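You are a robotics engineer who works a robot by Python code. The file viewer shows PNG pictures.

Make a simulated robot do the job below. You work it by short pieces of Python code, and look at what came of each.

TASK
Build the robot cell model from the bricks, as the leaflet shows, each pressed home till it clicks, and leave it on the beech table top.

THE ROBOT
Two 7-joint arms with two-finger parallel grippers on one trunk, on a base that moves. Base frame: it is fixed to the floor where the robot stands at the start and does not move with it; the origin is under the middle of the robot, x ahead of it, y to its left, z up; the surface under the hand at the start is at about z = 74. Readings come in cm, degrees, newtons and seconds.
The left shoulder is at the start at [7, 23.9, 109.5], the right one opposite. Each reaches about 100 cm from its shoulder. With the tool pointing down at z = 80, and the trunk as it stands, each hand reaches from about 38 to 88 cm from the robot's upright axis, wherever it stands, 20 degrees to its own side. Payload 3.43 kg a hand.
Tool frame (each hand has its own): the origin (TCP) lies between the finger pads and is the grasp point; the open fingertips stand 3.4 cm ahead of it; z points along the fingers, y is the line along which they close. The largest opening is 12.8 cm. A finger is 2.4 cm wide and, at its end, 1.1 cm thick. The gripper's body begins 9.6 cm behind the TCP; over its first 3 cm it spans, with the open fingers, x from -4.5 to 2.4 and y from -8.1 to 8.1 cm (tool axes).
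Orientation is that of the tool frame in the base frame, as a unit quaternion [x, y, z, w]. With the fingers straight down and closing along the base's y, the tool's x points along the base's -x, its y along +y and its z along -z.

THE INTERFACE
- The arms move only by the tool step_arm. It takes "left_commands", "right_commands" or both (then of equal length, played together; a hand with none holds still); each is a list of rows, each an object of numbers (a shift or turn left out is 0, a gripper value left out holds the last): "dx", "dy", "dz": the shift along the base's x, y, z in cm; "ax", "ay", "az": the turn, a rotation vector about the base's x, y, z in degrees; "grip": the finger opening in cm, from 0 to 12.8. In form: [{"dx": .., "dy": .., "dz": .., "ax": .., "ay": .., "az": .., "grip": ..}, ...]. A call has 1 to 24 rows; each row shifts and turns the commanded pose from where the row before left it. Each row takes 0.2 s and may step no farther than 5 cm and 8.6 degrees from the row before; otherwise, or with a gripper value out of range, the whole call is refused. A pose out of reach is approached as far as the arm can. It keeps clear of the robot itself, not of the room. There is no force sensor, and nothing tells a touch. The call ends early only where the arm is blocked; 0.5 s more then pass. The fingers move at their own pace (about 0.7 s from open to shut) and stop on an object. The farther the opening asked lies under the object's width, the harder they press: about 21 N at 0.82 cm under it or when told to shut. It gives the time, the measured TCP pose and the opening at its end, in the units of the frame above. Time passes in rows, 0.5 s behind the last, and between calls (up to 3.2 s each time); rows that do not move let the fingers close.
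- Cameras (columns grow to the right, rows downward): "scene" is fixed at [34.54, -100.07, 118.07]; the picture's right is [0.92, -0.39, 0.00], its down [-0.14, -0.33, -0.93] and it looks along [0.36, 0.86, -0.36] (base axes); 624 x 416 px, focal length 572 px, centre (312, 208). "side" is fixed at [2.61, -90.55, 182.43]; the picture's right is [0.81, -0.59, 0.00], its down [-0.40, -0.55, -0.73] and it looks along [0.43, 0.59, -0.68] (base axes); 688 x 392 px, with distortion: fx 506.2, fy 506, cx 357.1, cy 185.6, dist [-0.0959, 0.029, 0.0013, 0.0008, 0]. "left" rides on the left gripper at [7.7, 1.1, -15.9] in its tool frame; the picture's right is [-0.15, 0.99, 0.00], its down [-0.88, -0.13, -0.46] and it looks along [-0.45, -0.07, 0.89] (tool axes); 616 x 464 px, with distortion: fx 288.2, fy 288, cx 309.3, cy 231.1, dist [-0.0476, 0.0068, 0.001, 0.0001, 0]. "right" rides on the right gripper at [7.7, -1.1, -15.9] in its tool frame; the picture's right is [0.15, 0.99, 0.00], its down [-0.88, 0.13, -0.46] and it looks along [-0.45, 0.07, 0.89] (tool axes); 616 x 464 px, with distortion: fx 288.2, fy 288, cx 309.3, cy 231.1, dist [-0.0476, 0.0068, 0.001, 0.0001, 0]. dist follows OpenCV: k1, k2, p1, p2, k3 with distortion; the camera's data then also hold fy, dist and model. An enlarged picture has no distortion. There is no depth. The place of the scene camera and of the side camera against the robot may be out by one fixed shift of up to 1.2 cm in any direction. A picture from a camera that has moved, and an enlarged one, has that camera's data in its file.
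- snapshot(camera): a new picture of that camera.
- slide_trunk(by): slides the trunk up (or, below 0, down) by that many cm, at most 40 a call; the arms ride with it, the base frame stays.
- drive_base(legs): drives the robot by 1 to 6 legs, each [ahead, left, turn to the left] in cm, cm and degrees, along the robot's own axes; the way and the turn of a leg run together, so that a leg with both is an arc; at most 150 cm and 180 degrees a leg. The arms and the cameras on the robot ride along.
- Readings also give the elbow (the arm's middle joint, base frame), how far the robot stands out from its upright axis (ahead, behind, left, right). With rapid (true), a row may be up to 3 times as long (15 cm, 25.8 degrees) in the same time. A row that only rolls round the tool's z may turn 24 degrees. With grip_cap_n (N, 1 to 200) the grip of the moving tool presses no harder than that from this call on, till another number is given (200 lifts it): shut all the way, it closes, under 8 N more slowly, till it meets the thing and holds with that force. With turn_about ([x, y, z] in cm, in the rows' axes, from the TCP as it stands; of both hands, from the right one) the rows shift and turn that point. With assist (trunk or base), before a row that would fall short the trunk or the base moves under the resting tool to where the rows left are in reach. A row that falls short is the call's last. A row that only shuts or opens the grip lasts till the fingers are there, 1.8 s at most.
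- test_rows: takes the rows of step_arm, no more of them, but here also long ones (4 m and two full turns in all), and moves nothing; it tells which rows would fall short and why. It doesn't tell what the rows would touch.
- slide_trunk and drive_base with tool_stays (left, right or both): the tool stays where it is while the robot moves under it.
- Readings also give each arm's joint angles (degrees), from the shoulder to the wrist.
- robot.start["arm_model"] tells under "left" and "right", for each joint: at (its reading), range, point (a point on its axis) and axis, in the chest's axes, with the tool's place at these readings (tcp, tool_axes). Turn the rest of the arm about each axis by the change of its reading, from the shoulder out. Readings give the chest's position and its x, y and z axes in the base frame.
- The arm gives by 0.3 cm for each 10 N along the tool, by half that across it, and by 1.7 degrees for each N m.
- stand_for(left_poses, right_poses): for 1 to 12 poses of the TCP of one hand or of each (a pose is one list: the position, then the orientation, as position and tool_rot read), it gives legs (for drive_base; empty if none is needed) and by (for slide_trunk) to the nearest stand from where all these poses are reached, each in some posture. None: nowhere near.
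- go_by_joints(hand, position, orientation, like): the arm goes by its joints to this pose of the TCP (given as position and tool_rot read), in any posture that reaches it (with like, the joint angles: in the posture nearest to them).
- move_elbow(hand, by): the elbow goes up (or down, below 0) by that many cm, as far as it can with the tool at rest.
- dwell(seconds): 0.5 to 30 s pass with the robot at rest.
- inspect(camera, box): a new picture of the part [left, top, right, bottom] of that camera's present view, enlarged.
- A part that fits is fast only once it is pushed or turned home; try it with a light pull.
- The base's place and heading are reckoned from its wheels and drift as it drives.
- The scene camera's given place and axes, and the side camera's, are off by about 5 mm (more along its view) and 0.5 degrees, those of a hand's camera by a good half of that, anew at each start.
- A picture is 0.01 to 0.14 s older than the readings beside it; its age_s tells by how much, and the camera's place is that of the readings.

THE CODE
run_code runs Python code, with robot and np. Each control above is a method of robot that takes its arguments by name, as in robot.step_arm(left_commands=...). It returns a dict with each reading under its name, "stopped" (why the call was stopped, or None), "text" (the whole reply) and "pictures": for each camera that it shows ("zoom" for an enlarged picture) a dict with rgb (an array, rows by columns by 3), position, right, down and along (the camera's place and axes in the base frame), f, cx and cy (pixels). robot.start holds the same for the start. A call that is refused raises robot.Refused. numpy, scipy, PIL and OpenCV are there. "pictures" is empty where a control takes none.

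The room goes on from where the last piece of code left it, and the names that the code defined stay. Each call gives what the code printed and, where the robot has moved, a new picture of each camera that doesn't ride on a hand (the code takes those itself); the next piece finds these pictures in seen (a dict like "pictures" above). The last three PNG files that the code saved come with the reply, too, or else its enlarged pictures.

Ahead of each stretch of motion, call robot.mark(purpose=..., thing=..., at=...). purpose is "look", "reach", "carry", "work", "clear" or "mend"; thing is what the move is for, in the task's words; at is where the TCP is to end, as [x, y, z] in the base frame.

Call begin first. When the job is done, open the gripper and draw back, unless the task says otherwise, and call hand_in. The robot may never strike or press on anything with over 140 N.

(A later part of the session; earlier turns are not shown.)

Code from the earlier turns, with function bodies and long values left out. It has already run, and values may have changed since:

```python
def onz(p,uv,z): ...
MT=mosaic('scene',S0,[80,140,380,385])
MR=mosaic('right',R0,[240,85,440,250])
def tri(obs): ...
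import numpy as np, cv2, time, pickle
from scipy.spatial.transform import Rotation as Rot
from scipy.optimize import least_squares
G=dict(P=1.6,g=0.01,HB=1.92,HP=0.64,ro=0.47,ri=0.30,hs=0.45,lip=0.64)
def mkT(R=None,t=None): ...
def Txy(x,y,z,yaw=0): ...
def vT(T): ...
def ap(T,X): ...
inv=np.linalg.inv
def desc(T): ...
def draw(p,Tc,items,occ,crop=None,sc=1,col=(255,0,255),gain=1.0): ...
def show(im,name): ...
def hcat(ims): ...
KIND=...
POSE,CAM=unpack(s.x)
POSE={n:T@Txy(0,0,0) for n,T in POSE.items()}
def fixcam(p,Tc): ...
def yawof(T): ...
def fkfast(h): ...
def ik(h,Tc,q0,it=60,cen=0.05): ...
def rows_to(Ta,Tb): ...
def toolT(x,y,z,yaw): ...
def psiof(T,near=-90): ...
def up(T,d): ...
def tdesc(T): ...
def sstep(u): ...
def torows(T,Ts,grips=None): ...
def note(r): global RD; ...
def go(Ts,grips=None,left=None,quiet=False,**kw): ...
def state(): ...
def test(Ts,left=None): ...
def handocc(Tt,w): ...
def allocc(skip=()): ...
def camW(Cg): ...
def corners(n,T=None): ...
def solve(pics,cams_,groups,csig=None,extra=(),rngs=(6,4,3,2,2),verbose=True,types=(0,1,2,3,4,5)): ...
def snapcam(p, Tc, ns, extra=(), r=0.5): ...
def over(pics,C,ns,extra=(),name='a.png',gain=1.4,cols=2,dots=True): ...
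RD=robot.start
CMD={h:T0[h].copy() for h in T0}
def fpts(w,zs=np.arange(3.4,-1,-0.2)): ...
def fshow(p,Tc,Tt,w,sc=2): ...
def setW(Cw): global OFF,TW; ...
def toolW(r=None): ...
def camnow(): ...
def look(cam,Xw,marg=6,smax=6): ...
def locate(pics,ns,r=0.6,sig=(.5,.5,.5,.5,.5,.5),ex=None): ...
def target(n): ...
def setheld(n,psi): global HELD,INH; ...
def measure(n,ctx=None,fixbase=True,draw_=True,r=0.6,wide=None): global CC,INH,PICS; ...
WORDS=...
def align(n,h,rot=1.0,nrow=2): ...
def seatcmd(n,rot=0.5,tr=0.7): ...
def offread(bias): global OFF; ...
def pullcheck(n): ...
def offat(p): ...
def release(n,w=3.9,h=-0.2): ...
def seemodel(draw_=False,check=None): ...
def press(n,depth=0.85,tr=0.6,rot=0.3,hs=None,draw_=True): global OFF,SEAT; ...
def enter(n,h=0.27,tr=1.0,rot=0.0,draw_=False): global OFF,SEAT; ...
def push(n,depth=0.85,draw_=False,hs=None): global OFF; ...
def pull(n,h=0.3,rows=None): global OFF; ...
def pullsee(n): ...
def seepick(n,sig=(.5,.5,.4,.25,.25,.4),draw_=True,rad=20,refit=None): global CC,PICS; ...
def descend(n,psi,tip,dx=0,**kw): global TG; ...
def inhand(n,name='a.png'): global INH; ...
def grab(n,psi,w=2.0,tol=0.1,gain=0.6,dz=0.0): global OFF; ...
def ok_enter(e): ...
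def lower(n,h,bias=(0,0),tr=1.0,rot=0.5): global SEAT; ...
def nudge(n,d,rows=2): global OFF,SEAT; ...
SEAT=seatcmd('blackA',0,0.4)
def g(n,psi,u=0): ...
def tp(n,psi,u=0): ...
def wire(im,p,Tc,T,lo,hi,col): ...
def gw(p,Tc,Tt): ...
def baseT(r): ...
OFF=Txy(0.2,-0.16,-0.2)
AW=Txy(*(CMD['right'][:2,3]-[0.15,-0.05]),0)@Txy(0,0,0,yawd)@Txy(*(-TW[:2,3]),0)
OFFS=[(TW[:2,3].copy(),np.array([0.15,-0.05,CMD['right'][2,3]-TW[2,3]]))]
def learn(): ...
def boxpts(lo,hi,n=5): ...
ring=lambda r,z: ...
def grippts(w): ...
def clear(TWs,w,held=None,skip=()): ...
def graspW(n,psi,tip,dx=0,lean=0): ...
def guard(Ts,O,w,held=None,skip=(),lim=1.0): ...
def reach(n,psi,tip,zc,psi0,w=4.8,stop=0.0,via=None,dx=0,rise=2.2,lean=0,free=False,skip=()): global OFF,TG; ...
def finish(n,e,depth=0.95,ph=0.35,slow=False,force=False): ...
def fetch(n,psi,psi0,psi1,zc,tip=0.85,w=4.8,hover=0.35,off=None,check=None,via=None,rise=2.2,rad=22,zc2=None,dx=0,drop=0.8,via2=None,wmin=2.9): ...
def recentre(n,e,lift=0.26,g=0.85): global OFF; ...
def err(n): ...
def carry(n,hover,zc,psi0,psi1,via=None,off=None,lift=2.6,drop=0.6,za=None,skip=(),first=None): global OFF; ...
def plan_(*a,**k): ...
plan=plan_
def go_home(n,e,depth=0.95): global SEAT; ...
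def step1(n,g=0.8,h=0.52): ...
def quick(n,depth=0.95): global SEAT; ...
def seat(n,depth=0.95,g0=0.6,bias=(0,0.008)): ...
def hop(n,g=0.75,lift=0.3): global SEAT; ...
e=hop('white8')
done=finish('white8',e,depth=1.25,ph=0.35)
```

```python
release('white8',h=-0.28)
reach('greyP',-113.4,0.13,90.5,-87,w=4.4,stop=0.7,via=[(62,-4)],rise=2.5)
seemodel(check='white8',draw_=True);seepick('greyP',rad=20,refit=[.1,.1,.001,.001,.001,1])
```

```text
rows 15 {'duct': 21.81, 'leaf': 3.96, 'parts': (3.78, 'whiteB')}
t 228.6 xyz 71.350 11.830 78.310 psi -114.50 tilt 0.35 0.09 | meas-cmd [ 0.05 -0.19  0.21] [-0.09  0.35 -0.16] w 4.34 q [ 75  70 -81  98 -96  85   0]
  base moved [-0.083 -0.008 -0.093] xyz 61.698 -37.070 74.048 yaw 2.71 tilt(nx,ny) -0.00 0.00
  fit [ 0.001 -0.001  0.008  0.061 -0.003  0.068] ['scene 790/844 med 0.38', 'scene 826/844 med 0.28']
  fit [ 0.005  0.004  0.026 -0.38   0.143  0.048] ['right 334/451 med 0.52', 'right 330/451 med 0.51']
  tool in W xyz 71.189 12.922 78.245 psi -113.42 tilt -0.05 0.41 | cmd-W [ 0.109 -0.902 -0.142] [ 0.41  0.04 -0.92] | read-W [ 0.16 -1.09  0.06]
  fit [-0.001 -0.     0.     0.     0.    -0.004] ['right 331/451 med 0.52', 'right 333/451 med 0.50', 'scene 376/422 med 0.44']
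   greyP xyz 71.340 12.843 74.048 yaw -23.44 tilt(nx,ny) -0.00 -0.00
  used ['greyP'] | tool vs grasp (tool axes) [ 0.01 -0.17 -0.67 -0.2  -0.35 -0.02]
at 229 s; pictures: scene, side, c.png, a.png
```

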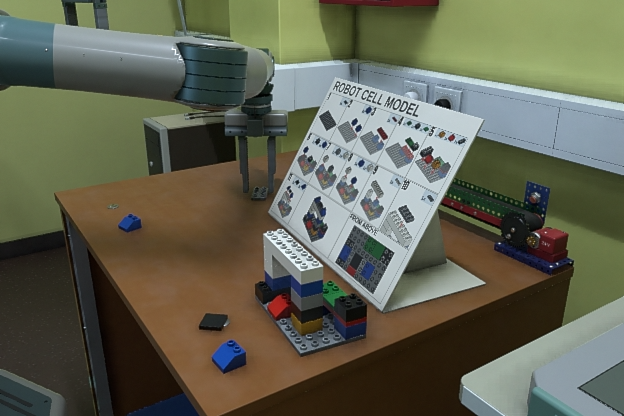

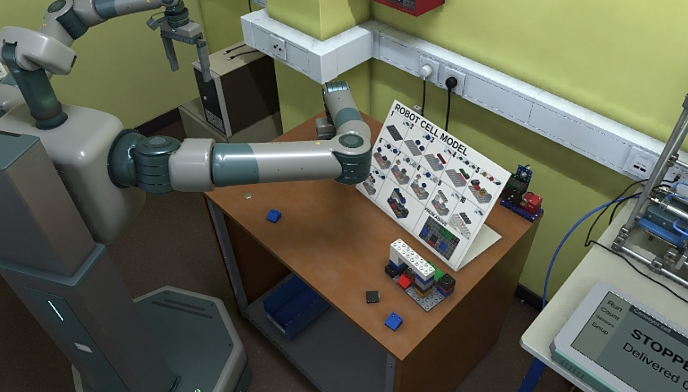

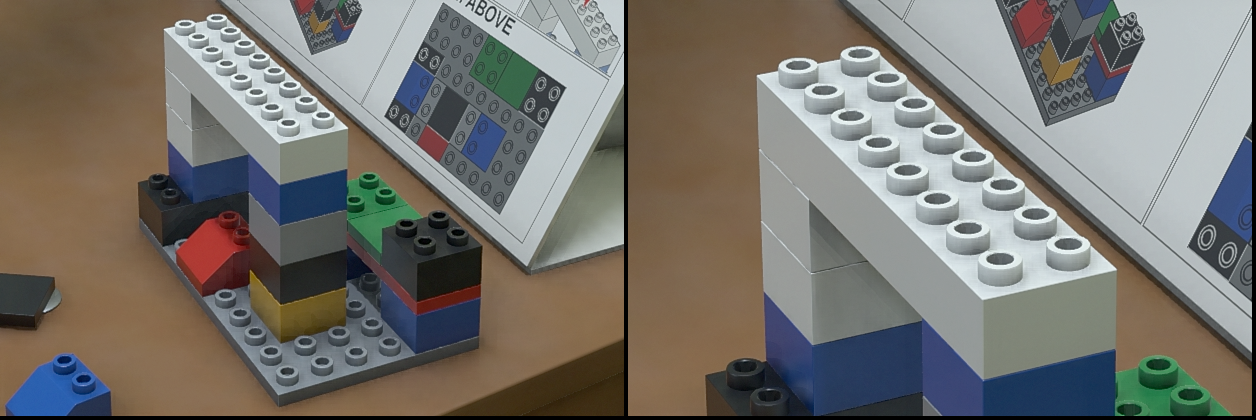

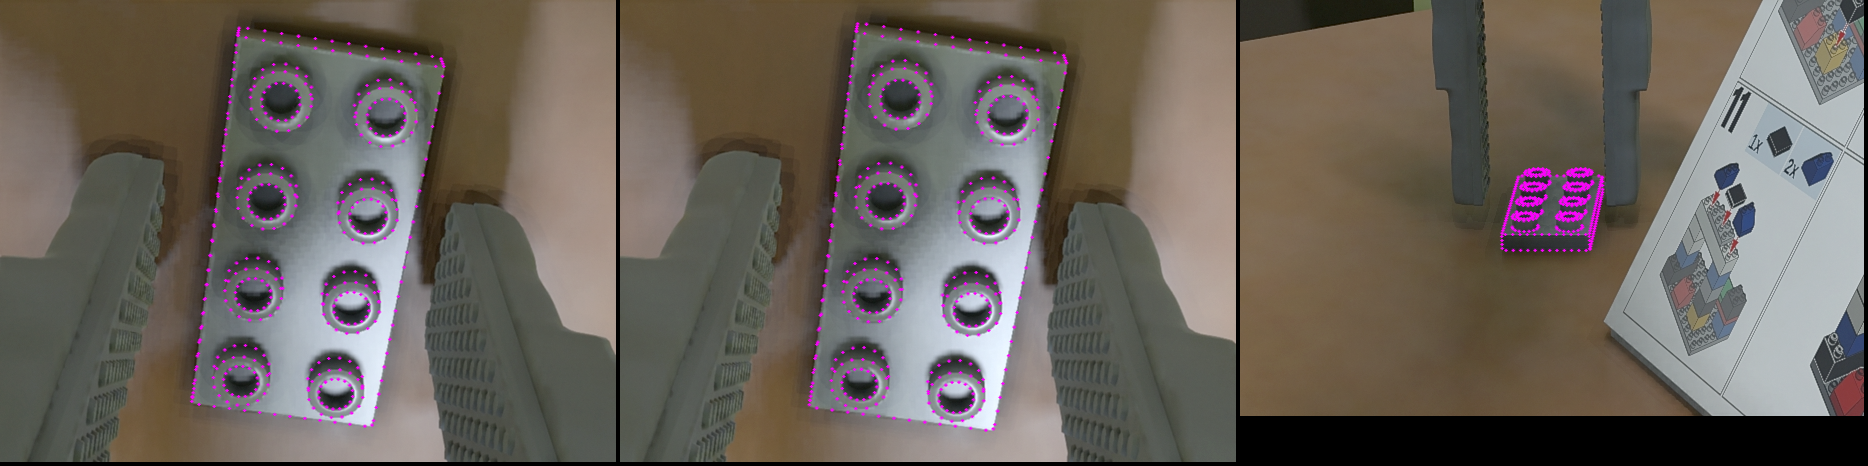

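```python
grab('greyP',-87);inhand('greyP',name=None)
if -0.03<INH[2,3]-3.4<0.32 and RD['right_width']>2.9:
    carry('greyP',0.35,91.3,-113,-87,via=[(62,-4,89)],off=np.array([0.17,-0.04,-0.22]),drop=0.8)
    e=measure('greyP');print(CMD['right'][:3,3]-(AW@TW)[:3,3])
```

```text
t 229.7 xyz 71.550 11.850 77.840 psi -114.59 tilt 0.51 0.05 | meas-cmd [ 0.16 -0.12  0.4 ] [-0.06  0.51 -0.26] w 3.08 q [ 74  70 -81  97 -96  85   0]
  held greyP tool psi at target -87.3
  fit [-0.001 -0.028 -0.077  0.309  0.024  0.237] ['right 300/409 med 0.52']
  in hand [ 0.048 -0.037  3.593  0.31   0.662 -0.236] tips above bottom 0.19
  rows 18 {'duct': 21.81, 'leaf': 4.69, 'parts': (0.38, 'white8')}
t 233.8 xyz 59.200 -36.310 88.700 psi -88.38 tilt -0.18 0.97 | meas-cmd [-0.03 -0.12  0.26] [-0.32  0.15  0.04] w 3.1 q [ 84 121 -84  94 -88  92 -80]
  fit [ 0.036  0.026  0.    -0.     0.     0.022] ['scene 2290/2656 med 0.40', 'scene 414/501 med 0.38']
  base moved [-0.005 -0.012  0.    -0.     0.     0.022]
  fit [ 0.033 -0.014  0.047  0.057 -0.032 -0.031] ['right 1369/1707 med 0.38', 'right 474/572 med 0.36']
  tool in W xyz 60.024 -35.554 88.616 psi -87.51 tilt -0.29 0.60 | cmd-W [-0.791 -0.635 -0.174] [-0.05 -0.05 -0.91] | read-W [-0.82 -0.76  0.08]
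  fit [ 0.007 -0.036 -0.063 -0.433 -0.241  0.122] ['right 289/413 med 0.47', 'scene 297/320 med 0.33']
  part vs target (plate axes) [-0.009 -0.02   0.671 -0.382 -0.19   0.112]
[ 0.188 -0.04  -0.174]
at 234 s; pictures: scene, side, a.png
```

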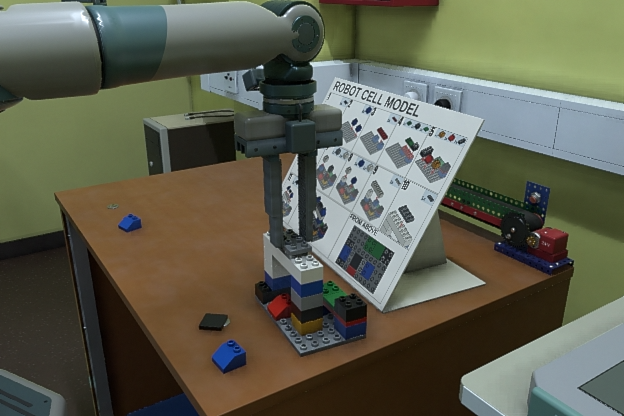

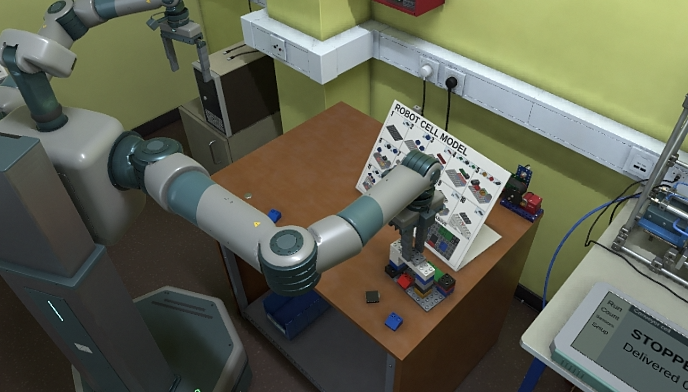

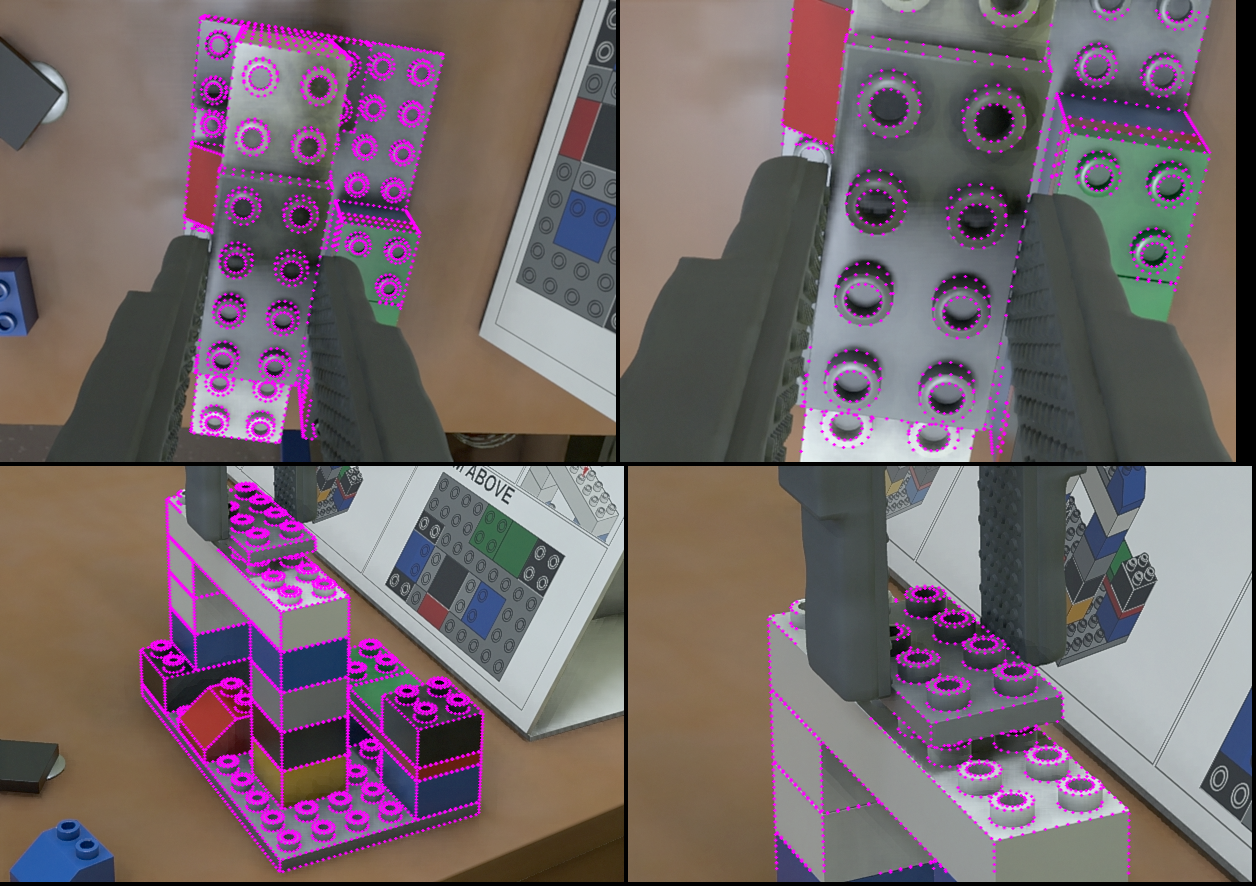

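```python
def place(n,depth=0.95,tr=0.6,rot=0.4,ph=0.33):
    e=enter(n,tr=tr,h=0.26,rot=rot)
    okk=lambda e:(e[2]<0.395 and np.abs(e[:2]).max()<0.06) or np.abs(e[:2]-[0,.008]).max()<0.035
    for i in range(2):
        if okk(e) or e[2]>0.47 or np.abs(e[:2]).max()>0.2: break
        e=hop(n)
    return finish(n,e,depth=depth,ph=ph,force=True) if okk(e) else False
done=place('greyP',depth=1.2);print(done)
```

```text
t 234.8 xyz 59.420 -36.510 88.380 psi -88.38 tilt -0.09 0.89 | meas-cmd [ 0.18 -0.32  0.35] [-0.39  0.16  0.09] w 3.1 q [ 86 121 -85  94 -89  92 -80]
  fit [ 0.008  0.009  0.    -0.     0.    -0.019] ['scene 2256/2606 med 0.40', 'scene 418/475 med 0.38']
  base moved [ 0.029 -0.034  0.    -0.     0.    -0.019]
  fit [-0.033  0.021 -0.118 -0.05   0.063 -0.01 ] ['right 1376/1718 med 0.37', 'right 456/545 med 0.37']
  tool in W xyz 60.058 -35.572 88.318 psi -87.52 tilt -0.26 0.49 | cmd-W [-0.815 -0.616 -0.287] [-0.01  0.01 -0.95] | read-W [-0.64 -0.94  0.06]
  fit [-0.    -0.     0.002  0.022 -0.005  0.012] ['right 297/413 med 0.48', 'scene 292/321 med 0.30']
  part vs target (plate axes) [-0.006  0.002  0.375 -0.249 -0.177  0.136]
  asked [ 0.011  0.002 -0.411] got [ 0.035 -0.017 -0.298]
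t 235.9 xyz 59.290 -36.360 88.030 psi -88.22 tilt -0.34 0.81 | meas-cmd [ 0.05 -0.17  1.46] [-0.3  -0.09  0.25] w 3.1 q [ 86 121 -86  93 -89  90 -81]
  fit [ 0.038  0.033  0.    -0.     0.    -0.005] ['scene 2263/2596 med 0.39', 'scene 428/474 med 0.37']
  base moved [-0.005 -0.006  0.    -0.     0.    -0.005]
  fit [-0.018 -0.037  0.082 -0.382  0.437  0.01 ] ['right 1403/1708 med 0.36', 'right 436/514 med 0.34']
  tool in W xyz 60.040 -35.573 87.890 psi -87.47 tilt -0.53 0.55 | cmd-W [-0.797 -0.615 -1.319] [ 0.05  0.28 -1.  ] | read-W [-0.75 -0.79  0.14]
  fit [-0.    -0.002  0.062  0.503  0.625 -0.079] ['right 308/411 med 0.52', 'scene 285/312 med 0.30']
  part vs target (plate axes) [-0.002  0.001  0.009  0.181  0.181  0.117]
  slip [-0.   -0.    0.06  0.5   0.62 -0.08]
t 236.9 xyz 59.360 -36.370 88.390 psi -88.38 tilt -0.09 0.73 | meas-cmd [ 0.12 -0.18  0.29] [-0.23  0.16  0.09] w 3.07 q [ 86 121 -85  94 -89  91 -80]
  fit [ 0.001 -0.     0.007  0.133  0.077 -0.012] ['scene 287/309 med 0.34']
  PULL: model lifted under the part by 0.439, part above its seat 0.007 [-0.02 -0.02  0.44  0.01  0.37 -0.01]
True
at 237 s; pictures: scene, side, a.png, b.png
```

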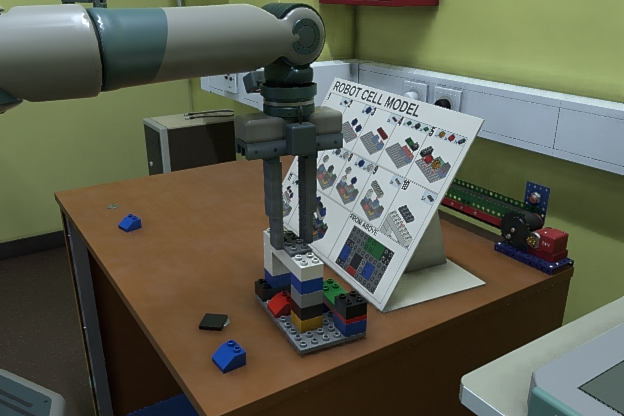

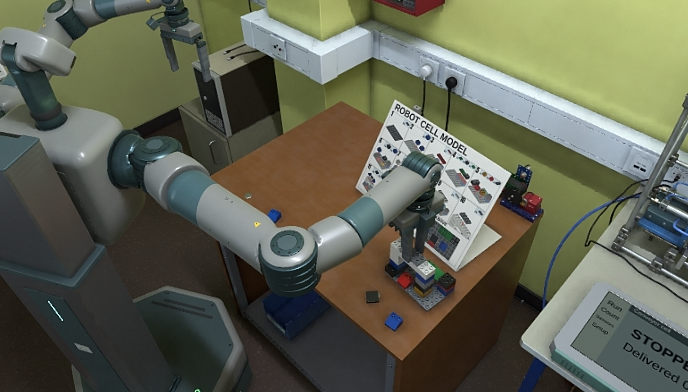

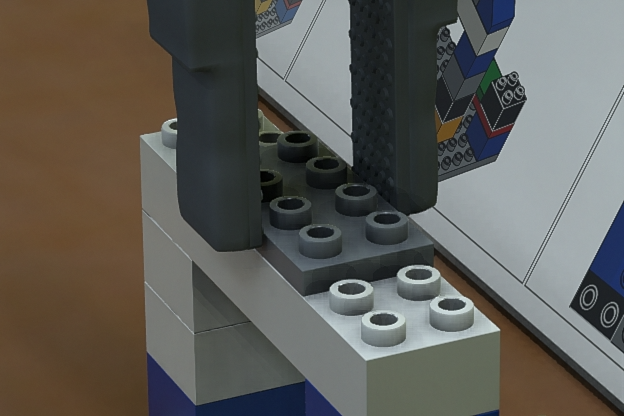

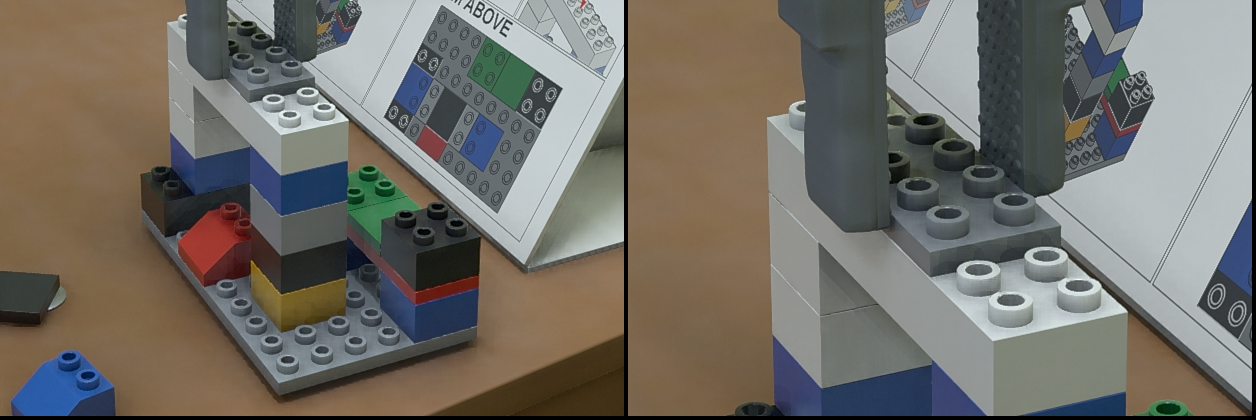

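```python
cT=corners('blackT');a=look('scene',cT);b=look('side',cT)
MRc=dict(MR);MRc['cam']='r0';MTc=dict(MT);MTc['cam']='scene'
Cs=dict(scene=CAM['scene'],side=CAM['side'],r0=CAM['right'])
P_=[tri([(fixcam(MT,CAM['scene']),(u[0]+.5,u[1]+.5)),(fixcam(MR,CAM['right']),(v[0]+.5,v[1]+.5))]) for u,v in(((712,1116),(638,159)),((847,1124),(547,268)),((886,1049),(643,359)),((756,1039),(736,254)))]
for p in P_: print(p)
Q=np.array([p[0] for p in P_]);Lc_=np.array([[-1,-1],[1,-1],[1,1],[-1,1]])*1.575;Lc_=np.c_[Lc_,np.full(4,G['HP'])]
Rf,_=Rot.align_vectors(Q-Q.mean(0),Lc_-Lc_.mean(0));POSE['blackT']=mkT(Rf.as_matrix(),Q.mean(0)-Rf.apply(Lc_.mean(0)));print(desc(POSE['blackT']))
solve([a,b,MRc],Cs,[(['blackT'],POSE['blackT'],np.array([.1,.1,.1,2,2,2]))],rngs=(4,3,2,2));print(desc(POSE['blackT']),corners('blackT')[::2,2])
coin=onz(fixcam(MR,CAM['right']),np.array([[587,315],[600,345],[635,361],[672,345],[688,315.]]),74.22)[:,:2]
s_=least_squares(lambda x:np.linalg.norm(coin-x[:2],axis=1)-x[2],[50,-33.8,1]);print('coin',s_.x,'in tile frame',ap(inv(POSE['blackT']),np.r_[s_.x[:2],74.2]))
occ=allocc();show(hcat([draw(p,Cs[p['cam']],[(KIND['blackT'],POSE['blackT'])],occ,crop='auto',sc=2.5,gain=1.6) for p in(a,b,MRc)]),'a.png')
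```

```text
(array([ 46.973, -34.241,  74.661]), [array([-0.4,  0.1]), array([-0.1,  0.4])])
(array([ 49.629, -35.879,  74.743]), [array([-1.1,  0.2]), array([-0.3,  1.1])])
(array([ 51.298, -33.214,  74.752]), [array([ 0.3, -0.1]), array([ 0.1, -0.3])])
(array([ 48.637, -31.554,  74.725]), [array([ 0.1, -0. ]), array([ 0. , -0.1])])
xyz 49.147 -33.721 74.113 yaw -31.87 tilt(nx,ny) -1.19 -0.03
  fit [ 0.009 -0.044  0.05   0.108  0.293 -0.281] ['scene 62/84 med 0.32', 'side 83/85 med 0.38', 'r0 58/73 med 0.51']
xyz 49.130 -33.763 74.162 yaw -32.14 tilt(nx,ny) -1.00 -0.28 [74.121 74.164 74.16  74.203]
coin [ 50.24  -33.515   1.223] in tile frame [0.808 0.801 0.018]
at 237 s; pictures: a.png
```

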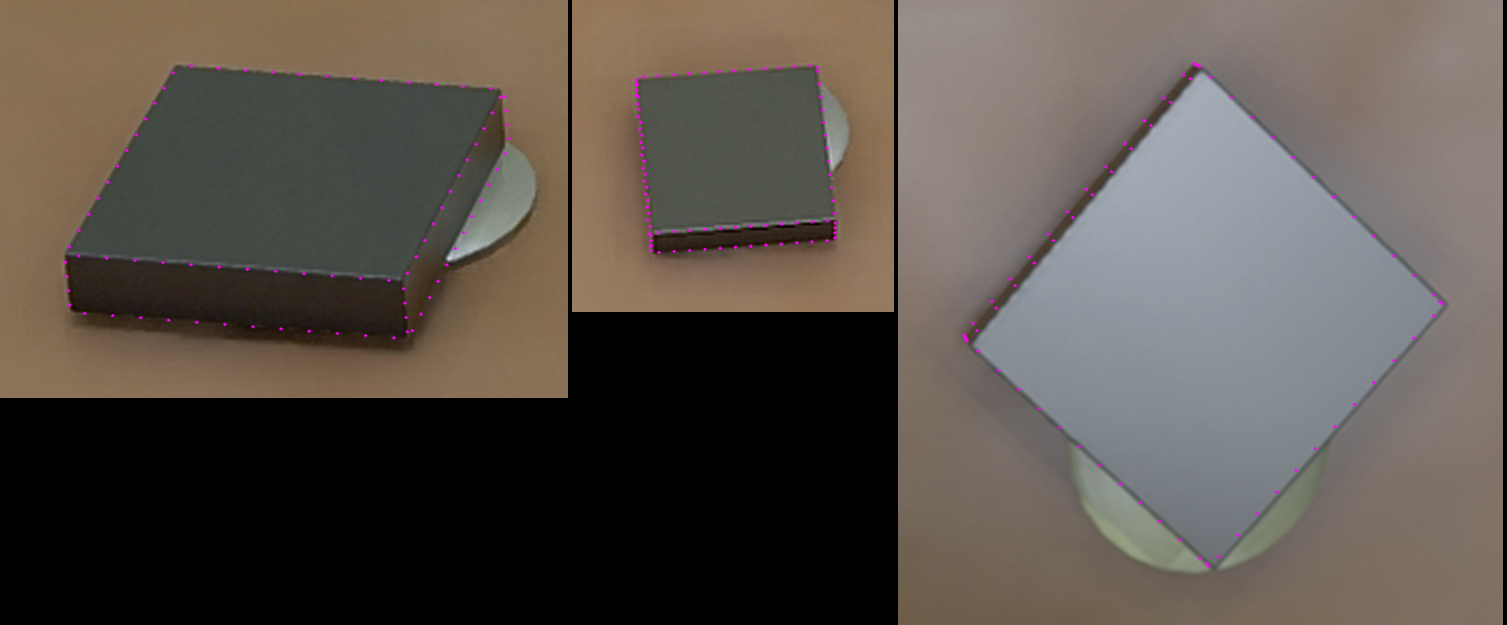

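```python
release('greyP',h=-0.22)
def reach(n,psi,tip,zc,psi0,w=4.8,stop=0.0,via=None,dx=0,rise=2.2,lean=0,free=False,skip=(),zb=None):
    global OFF,TG
    TG=graspW(n,psi,tip,dx,lean);O=Txy(*offat(TG[:3,3]))@AW;Tb=O@up(TG,stop);Ta=CMD['right'];a=Ta[:3,3];b=Tb[:3,3]
    za=max(zc,a[2]+rise+1.5);zb=zb or TG[2,3]+6
    if free: v=[np.r_[b[:2],zb]];rad=[(9,v[0][2]-TG[2,3]-2.2)];t0=0.01
    else:
        v=[np.r_[a[:2],za]]+([np.r_[q,0.5*(za+zb)] for q in via] if via else [])+[np.r_[b[:2],zb]]
        rad=[(za-a[2]-rise,7)]+[14]*(len(v)-2)+[(7,zb-TG[2,3]-2.2)];t0=rise+1.0
    Ts=plan(Ta,Tb,via=v,rad=rad,turn=(t0,3.0-stop),near=(psi0,psi))
    guard(Ts[2:],O,w,skip=[n]+list(skip))
    robot.mark(purpose='reach',thing=WORDS[n],at=[float(v) for v in (O@TG)[:3,3]])
    N=len(Ts);go(Ts,grips=[None if i<N//3 else w for i in range(N)]);OFF=O
OFFS.append((np.array([52,-36.]),np.array([0.17,-0.03,-0.22])))
reach('blackT',-122.1,0.15,90,-87,w=4.5,stop=0.7,rise=1.8,zb=89.5)
seemodel(check='greyP');seepick('blackT',rad=20,refit=[.1,.1,.05,1,1,1])
```

```text
rows 8 {'duct': 72.97, 'leaf': 16.1, 'parts': (1.73, 'greyP')}
t 240.1 xyz 48.420 -34.280 78.590 psi -123.38 tilt -0.66 -0.23 | meas-cmd [ 0.13 -0.05  0.4 ] [-0.04  0.34 -0.35] w 4.49 q [  92  135 -102  112  -95   81  -41]
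  base moved [-0.245 -0.    -0.113] xyz 61.474 -37.133 74.048 yaw 2.60 tilt(nx,ny) -0.00 0.00
  fit [ 0.003 -0.001  0.003  0.083  0.165  0.023] ['scene 382/422 med 0.41', 'scene 404/422 med 0.29']
  fit [ 0.001 -0.002 -0.028 -0.228 -0.102  0.4  ] ['right 57/73 med 0.51', 'right 586/710 med 0.34']
  tool in W xyz 49.049 -33.609 78.429 psi -122.54 tilt -0.99 -0.04 | cmd-W [-0.761 -0.625 -0.236] [ 0.24 -0.01 -0.49] | read-W [-0.63 -0.67  0.16]
  fit [-0.    -0.    -0.001  0.022  0.01   0.265] ['right 57/73 med 0.36', 'right 55/73 med 0.30', 'scene 58/68 med 0.24']
   blackT xyz 49.130 -33.763 74.161 yaw -31.88 tilt(nx,ny) -1.00 -0.31
  used ['base', 'blackT'] | tool vs grasp (tool axes) [ 0.14 -0.1  -0.72 -0.12 -0.21  0.4 ]
at 240 s; pictures: scene, side, a.png
```

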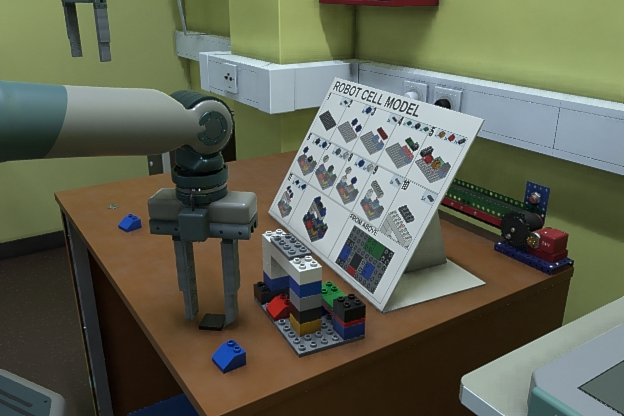

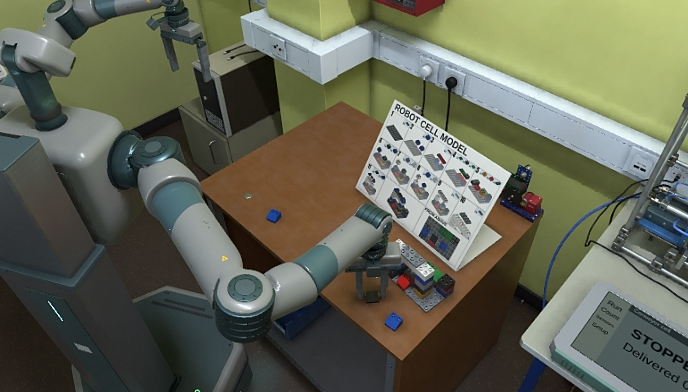

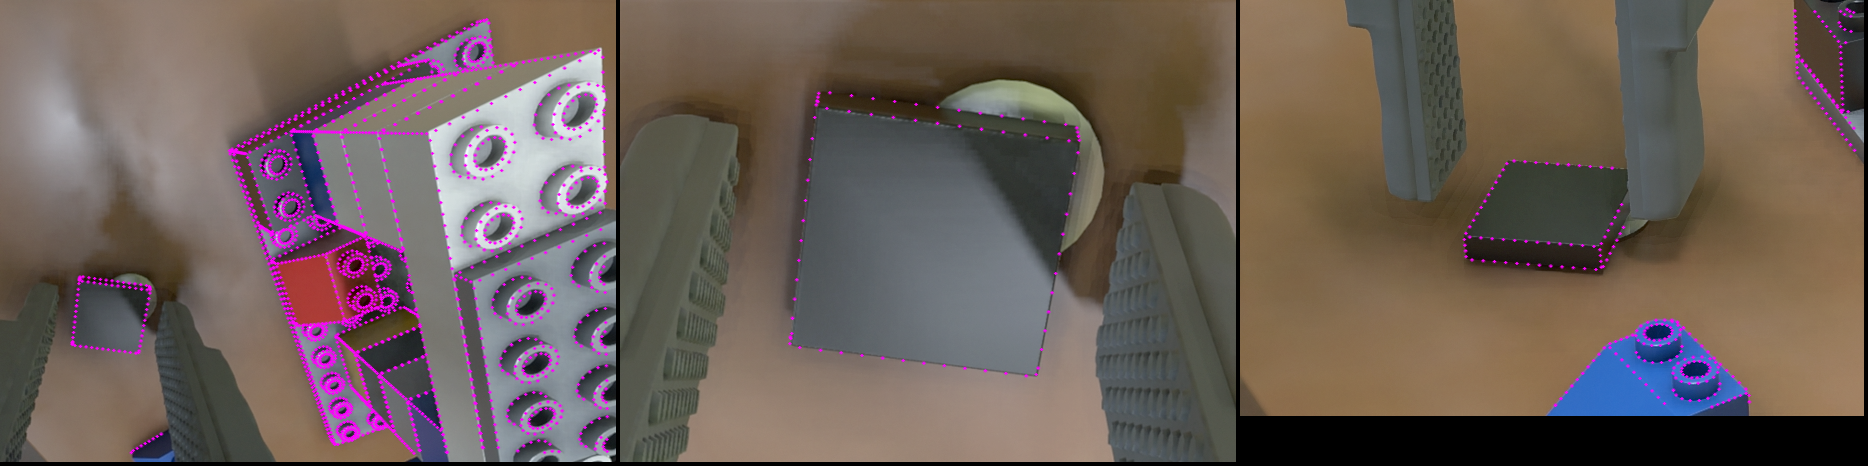

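```python
def carry(n,hover,zc,psi0,psi1,via=None,off=None,lift=2.6,drop=0.6,za=None,skip=(),r0=None):
    global OFF
    Tw=up(target(n),0.43+hover)@inv(INH);O=Txy(*off)@AW
    Tb=O@Tw;Ta=CMD['right'];a=Ta[:3,3];b=Tb[:3,3]
    za=za or a[2]+6;zb=max(zc,b[2]+drop+2.0);v=[np.r_[a[:2],za]]+([np.r_[q[:2],q[2] if len(q)>2 else 0.5*(za+zb)] for q in via] if via else [])+[np.r_[b[:2],zb]]
    rad=[(r0 or za-a[2]-1.0,7)]+[14]*(len(v)-2)+[(7,zb-b[2]-drop)]
    Ts=plan(Ta,Tb,via=v,rad=rad,turn=(lift,drop+1.0),near=(psi0,psi1),v1=0.1,acc=0.85)
    guard(Ts,O,3.1,held=n,skip=skip);print('  before the last rows',clear([inv(O)@T for T in Ts[:-4]],3.1,n))
    robot.mark(purpose='carry',thing=WORDS[n],at=[float(v) for v in (O@target(n)@inv(INH))[:3,3]])
    go(Ts);OFF=O
TG=graspW('blackT',-122,0.15)
grab('blackT',-87);inhand('blackT',name='c.png')
if -0.03<INH[2,3]-3.4<0.33 and RD['right_width']>2.9:
    carry('blackT',0.35,92.5,-122,-87,off=np.array([0.17,-0.04,-0.22]),drop=0.8,za=92.5,r0=8)
    e=measure('blackT');print(CMD['right'][:3,3]-(AW@TW)[:3,3])
```

```text
t 241.3 xyz 48.380 -34.450 77.670 psi -123.13 tilt -0.46 -0.12 | meas-cmd [ 0.08 -0.11  0.2 ] [-0.15  0.55 -0.09] w 3.08 q [  93  135 -103  111  -96   80  -41]
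  held blackT tool psi at target -87.4
  fit [-0.021  0.049  0.117  0.103 -0.344  0.465] ['right 49/54 med 0.23']
  in hand [-0.001 -0.037  3.418 -0.058  0.339 -0.464] tips above bottom 0.02
  rows 11 {'duct': 72.42, 'leaf': 13.6, 'parts': (0.38, 'greyP')}
  before the last rows {'duct': 73.59, 'leaf': 18.98, 'parts': (3.42, 'greyP')}
t 244.0 xyz 59.050 -36.320 89.190 psi -88.70 tilt 0.40 0.41 | meas-cmd [ 0.02 -0.1   0.28] [-0.07  0.35  0.06] w 3.08 q [ 85 121 -84  94 -88  92 -80]
  fit [0.033 0.03  0.    0.    0.    0.053] ['scene 2397/2791 med 0.41', 'scene 491/585 med 0.43']
  base moved [-0.008 -0.007  0.     0.     0.     0.053]
  fit [ 0.003  0.01   0.05   0.095 -0.132 -0.062] ['right 1583/1964 med 0.39', 'right 287/385 med 0.48']
  tool in W xyz 59.765 -35.540 89.090 psi -87.87 tilt 0.21 0.27 | cmd-W [-0.731 -0.677 -0.183] [-0.07 -0.16 -0.89] | read-W [-0.71 -0.78  0.1 ]
  fit [ 0.006 -0.013 -0.019 -0.278  0.528  0.018] ['right 33/51 med 0.66', 'scene 43/45 med 0.40']
  part vs target (plate axes) [-0.071  0.048  0.725 -0.204  0.686 -0.039]
[ 0.248 -0.086 -0.183]
at 244 s; pictures: scene, side, c.png, a.png
```

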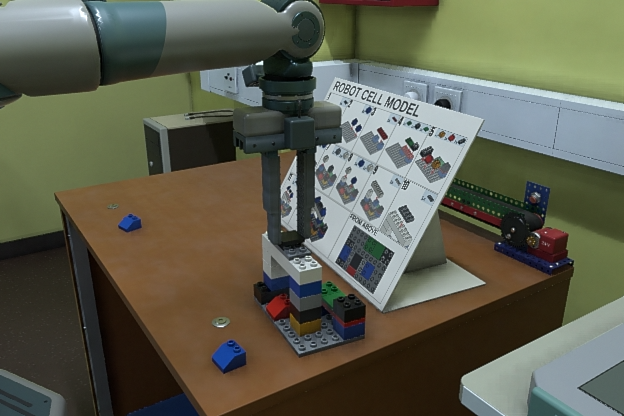

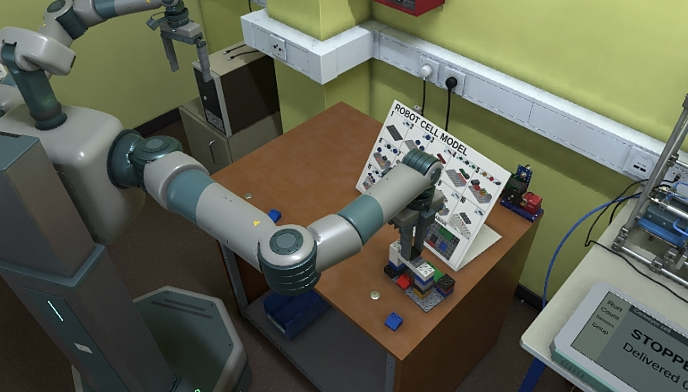

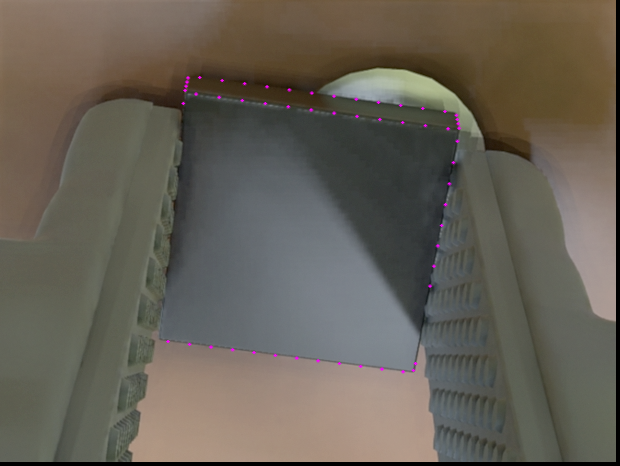

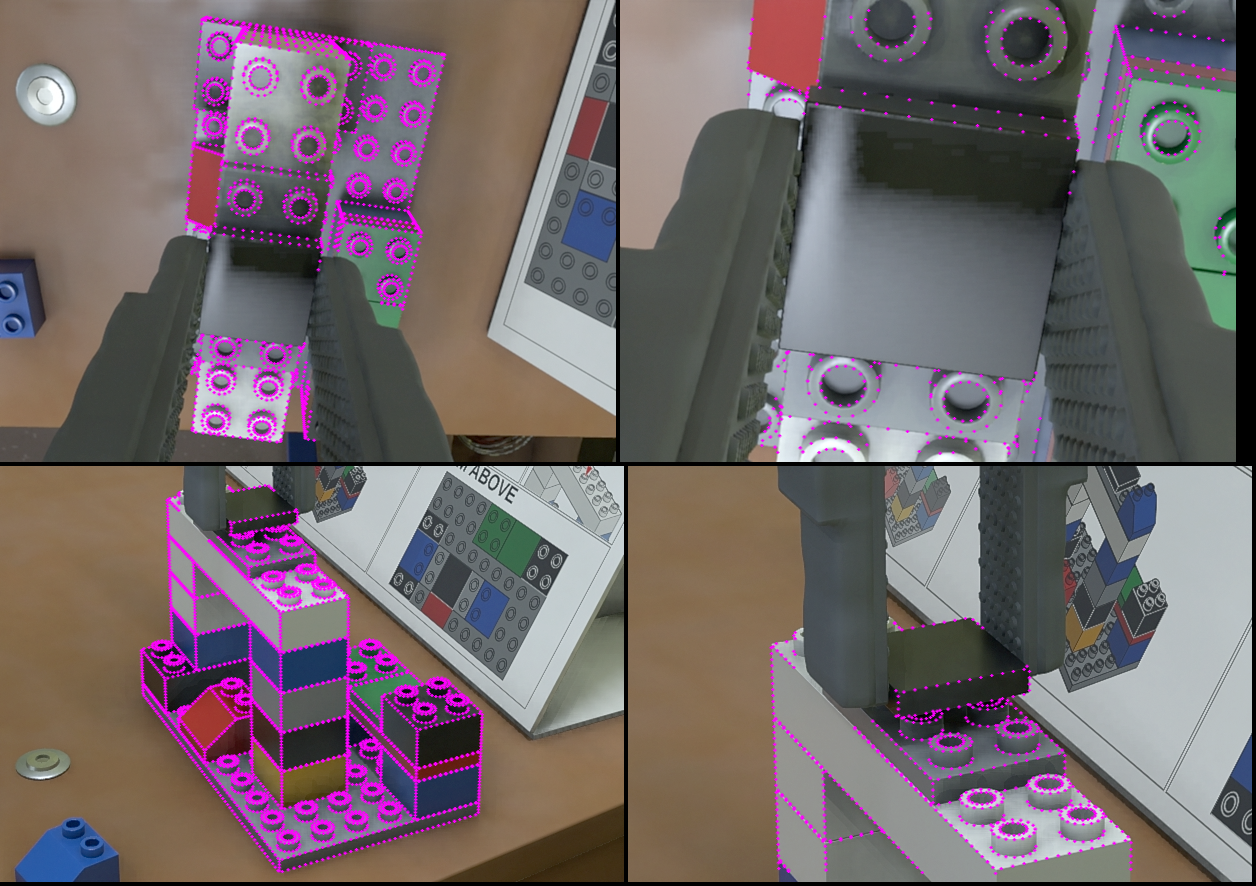

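```python
done=place('blackT',depth=0.95,tr=0.45,rot=0.5);print(done)
```

```text
t 245.0 xyz 59.190 -36.420 88.790 psi -88.70 tilt 0.07 0.57 | meas-cmd [ 0.14 -0.17  0.35] [-0.34  0.37  0.04] w 3.08 q [ 85 121 -84  94 -88  91 -80]
  fit [ 0.019  0.019  0.     0.     0.    -0.033] ['scene 2377/2756 med 0.41', 'scene 481/564 med 0.41']
  base moved [ 0.04  -0.023  0.     0.     0.    -0.033]
  fit [ 0.012 -0.021 -0.157 -0.32  -0.019  0.015] ['right 1587/1984 med 0.39', 'right 294/401 med 0.48']
  tool in W xyz 59.856 -35.604 88.746 psi -87.88 tilt -0.18 0.47 | cmd-W [-0.808 -0.642 -0.304] [ 0.25 -0.11 -0.87] | read-W [-0.67 -0.82  0.04]
  fit [-0.003  0.001  0.003  0.006  0.071  0.028] ['right 31/51 med 0.64', 'scene 38/45 med 0.42']
  part vs target (plate axes) [-0.004 -0.009  0.384 -0.415  0.379  0.018]
  asked [ 0.014 -0.028 -0.464] got [ 0.091 -0.064 -0.344]
t 246.1 xyz 59.140 -36.360 88.450 psi -88.87 tilt -0.17 0.65 | meas-cmd [ 0.09 -0.11  1.22] [-0.42  0.12 -0.12] w 3.08 q [ 85 121 -85  93 -88  90 -80]
  fit [ 0.037  0.035  0.     0.     0.    -0.006] ['scene 2413/2755 med 0.39', 'scene 508/568 med 0.37']
  base moved [-0.006 -0.004  0.     0.     0.    -0.006]
  fit [ 0.012 -0.014  0.015 -0.377 -0.308 -0.185] ['right 1616/1960 med 0.36', 'right 281/368 med 0.44']
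  tool in W xyz 59.844 -35.609 88.383 psi -87.87 tilt -0.26 0.48 | cmd-W [-0.796 -0.636 -1.15 ] [ 0.26 -0.04 -0.87] | read-W [-0.7  -0.75  0.07]
  fit [-0.002 -0.001 -0.002  0.126  0.195 -0.248] ['right 28/50 med 0.51', 'scene 34/37 med 0.30']
  part vs target (plate axes) [-0.007 -0.011  0.019 -0.3    0.496 -0.221]
  slip [-0.   -0.   -0.    0.13  0.2  -0.25]
t 247.1 xyz 59.040 -36.410 88.800 psi -88.70 tilt 0.15 0.65 | meas-cmd [-0.01 -0.16  0.29] [-0.42  0.45  0.04] w 3.07 q [ 85 121 -84  94 -88  92 -80]
  fit [-0.001  0.    -0.007 -0.058  0.06  -0.022] ['scene 45/46 med 0.34']
  PULL: model lifted under the part by 0.334, part above its seat -0.007 [-0.08  0.03  0.33  0.03  0.23  0.01]
True
at 247 s; pictures: scene, side, a.png, b.png
```

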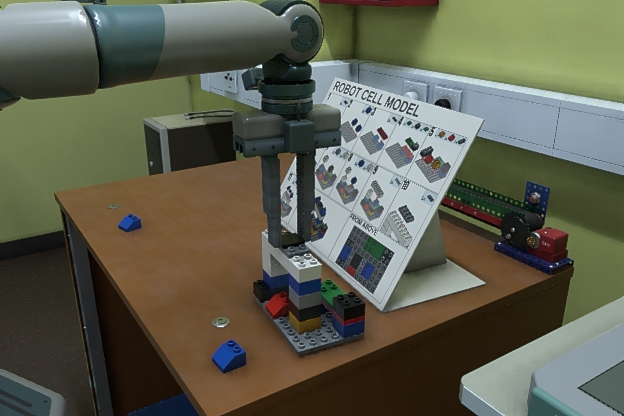

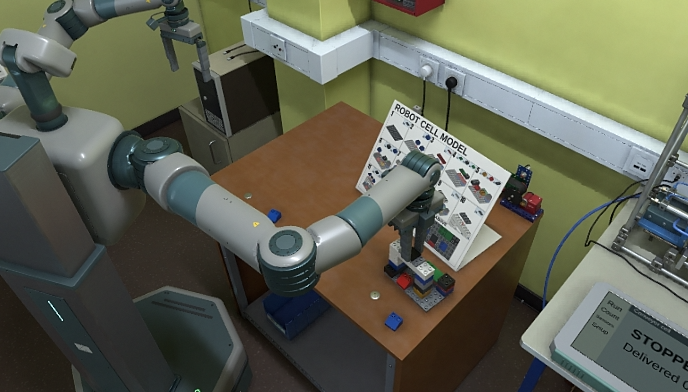

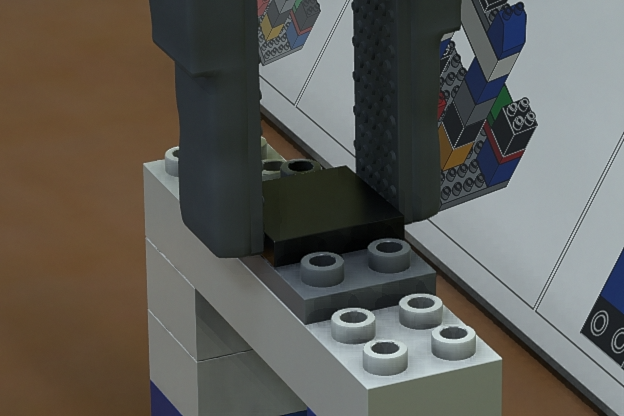

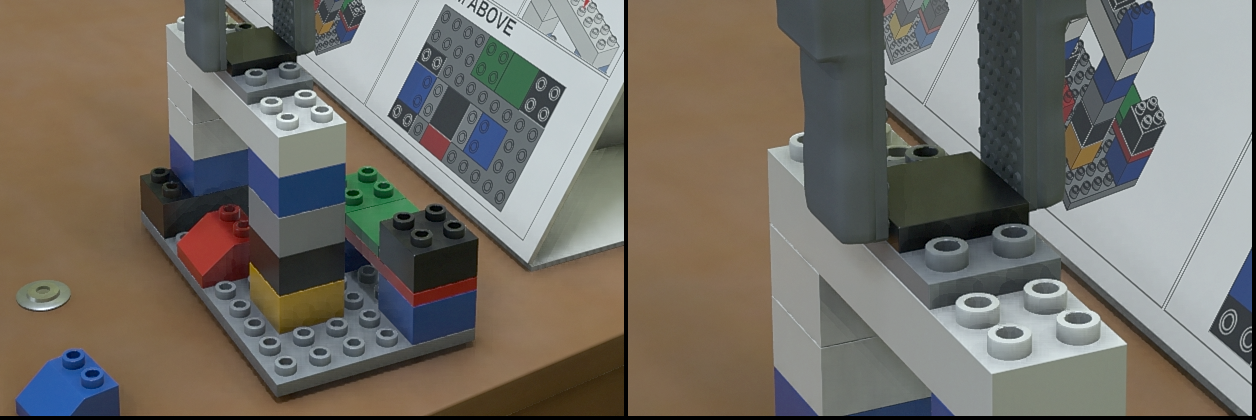

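```python
release('blackT',w=4.1,h=-0.15)
reach('blueS2',-167.7,0.65,91,-87,w=4.8,rise=2.6,zb=90)
seemodel(check='blackT');seepick('blueS2',rad=20,draw_=False,refit=[.1,.1,.001,.001,.001,1.5])
e=vT(inv(TG)@TW)
if np.abs(e[:3]).max()<0.5 and np.abs(e[3:]).max()<2:
    grab('blueS2',-87,tol=0.22);inhand('blueS2',name=None)
    if RD['right_width']>2.9 and abs(psiof(target('blueS2')@inv(INH))+87)<5:
        carry('blueS2',0.6,92.5,-167,-87,off=np.array([0.15,-0.1,-0.22]),drop=0.9,za=92.5,r0=8)
        e=measure('blueS2');print(CMD['right'][:3,3]-(AW@TW)[:3,3])
```

```text
rows 14 {'duct': 74.11, 'leaf': 15.45, 'parts': (2.6, 'greyP')}
t 251.5 xyz 47.940 -43.570 78.010 psi -168.64 tilt 0.48 -0.18 | meas-cmd [ 0.1  -0.22  0.13] [ 0.18  0.48 -0.08] w 4.79 q [  93  135 -101   96  -93   81  -12]
  base moved [-0.116 -0.024 -0.18 ] xyz 61.387 -37.195 74.048 yaw 2.43 tilt(nx,ny) -0.00 0.00
  fit [-0.001  0.001 -0.007 -0.153  0.403 -0.   ] ['scene 56/58 med 0.25', 'scene 55/58 med 0.20']
  fit [ 0.001  0.007  0.081 -0.125 -0.121  0.008] ['right 172/204 med 0.41', 'right 543/751 med 0.54']
  tool in W xyz 48.652 -42.939 78.025 psi -167.72 tilt 0.15 -0.05 | cmd-W [-0.815 -0.407 -0.146] [-0.05 -0.15 -0.84] | read-W [-0.71 -0.63 -0.02]
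  fit [-0.002 -0.    -0.     0.    -0.     0.073] ['right 177/204 med 0.40', 'right 181/204 med 0.28', 'scene 53/58 med 0.47']
   blueS2 xyz 48.756 -42.845 74.048 yaw 12.41 tilt(nx,ny) -0.00 -0.00
  used ['base', 'blueS2'] | tool vs grasp (tool axes) [-0.12  0.07  0.07  0.08 -0.14  0.06]
t 252.1 xyz 47.970 -43.530 77.980 psi -168.64 tilt 0.48 -0.18 | meas-cmd [ 0.13 -0.18  0.1 ] [ 0.18  0.48 -0.08] w 3.04 q [  93  135 -101   96  -93   81  -11]
  held blueS2 tool psi at target -87.6
  fit [ 0.015 -0.014  0.022 -0.412 -0.087  0.03 ] ['right 122/162 med 0.41']
  in hand [ 0.111 -0.031  3.94  -0.125  0.226 -0.03 ] tips above bottom 0.54
  rows 16 {'duct': 77.08, 'leaf': 13.81, 'parts': (0.0, 'greyP')}
Traceback (most recent call last):
  File "code97", line 9, in <module>
    carry('blueS2',0.6,92.5,-167,-87,off=np.array([0.15,-0.1,-0.22]),drop=0.9,za=92.5,r0=8)
    ~~~~~^^^^^^^^^^^^^^^^^^^^^^^^^^^^^^^^^^^^^^^^^^^^^^^^^^^^^^^^^^^^^^^^^^^^^^^^^^^^^^^^^^
  File "code95", line 9, in carry
    guard(Ts,O,3.1,held=n,skip=skip);print('  before the last rows',clear([inv(O)@T for T in Ts[:-4]],3.1,n))
    ~~~~~^^^^^^^^^^^^^^^^^^^^^^^^^^^
  File "code69", line 5, in guard
    if c['duct']<lim or c['leaf']<lim or c['parts'][0]<0.2: raise RuntimeError('clearance')
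                                                            ^^^^^^^^^^^^^^^^^^^^^^^^^^^^^^^
RuntimeError: clearance
at 252 s; pictures: scene, side, 942_zoom.png, 943_zoom.png, 945_zoom.png
```

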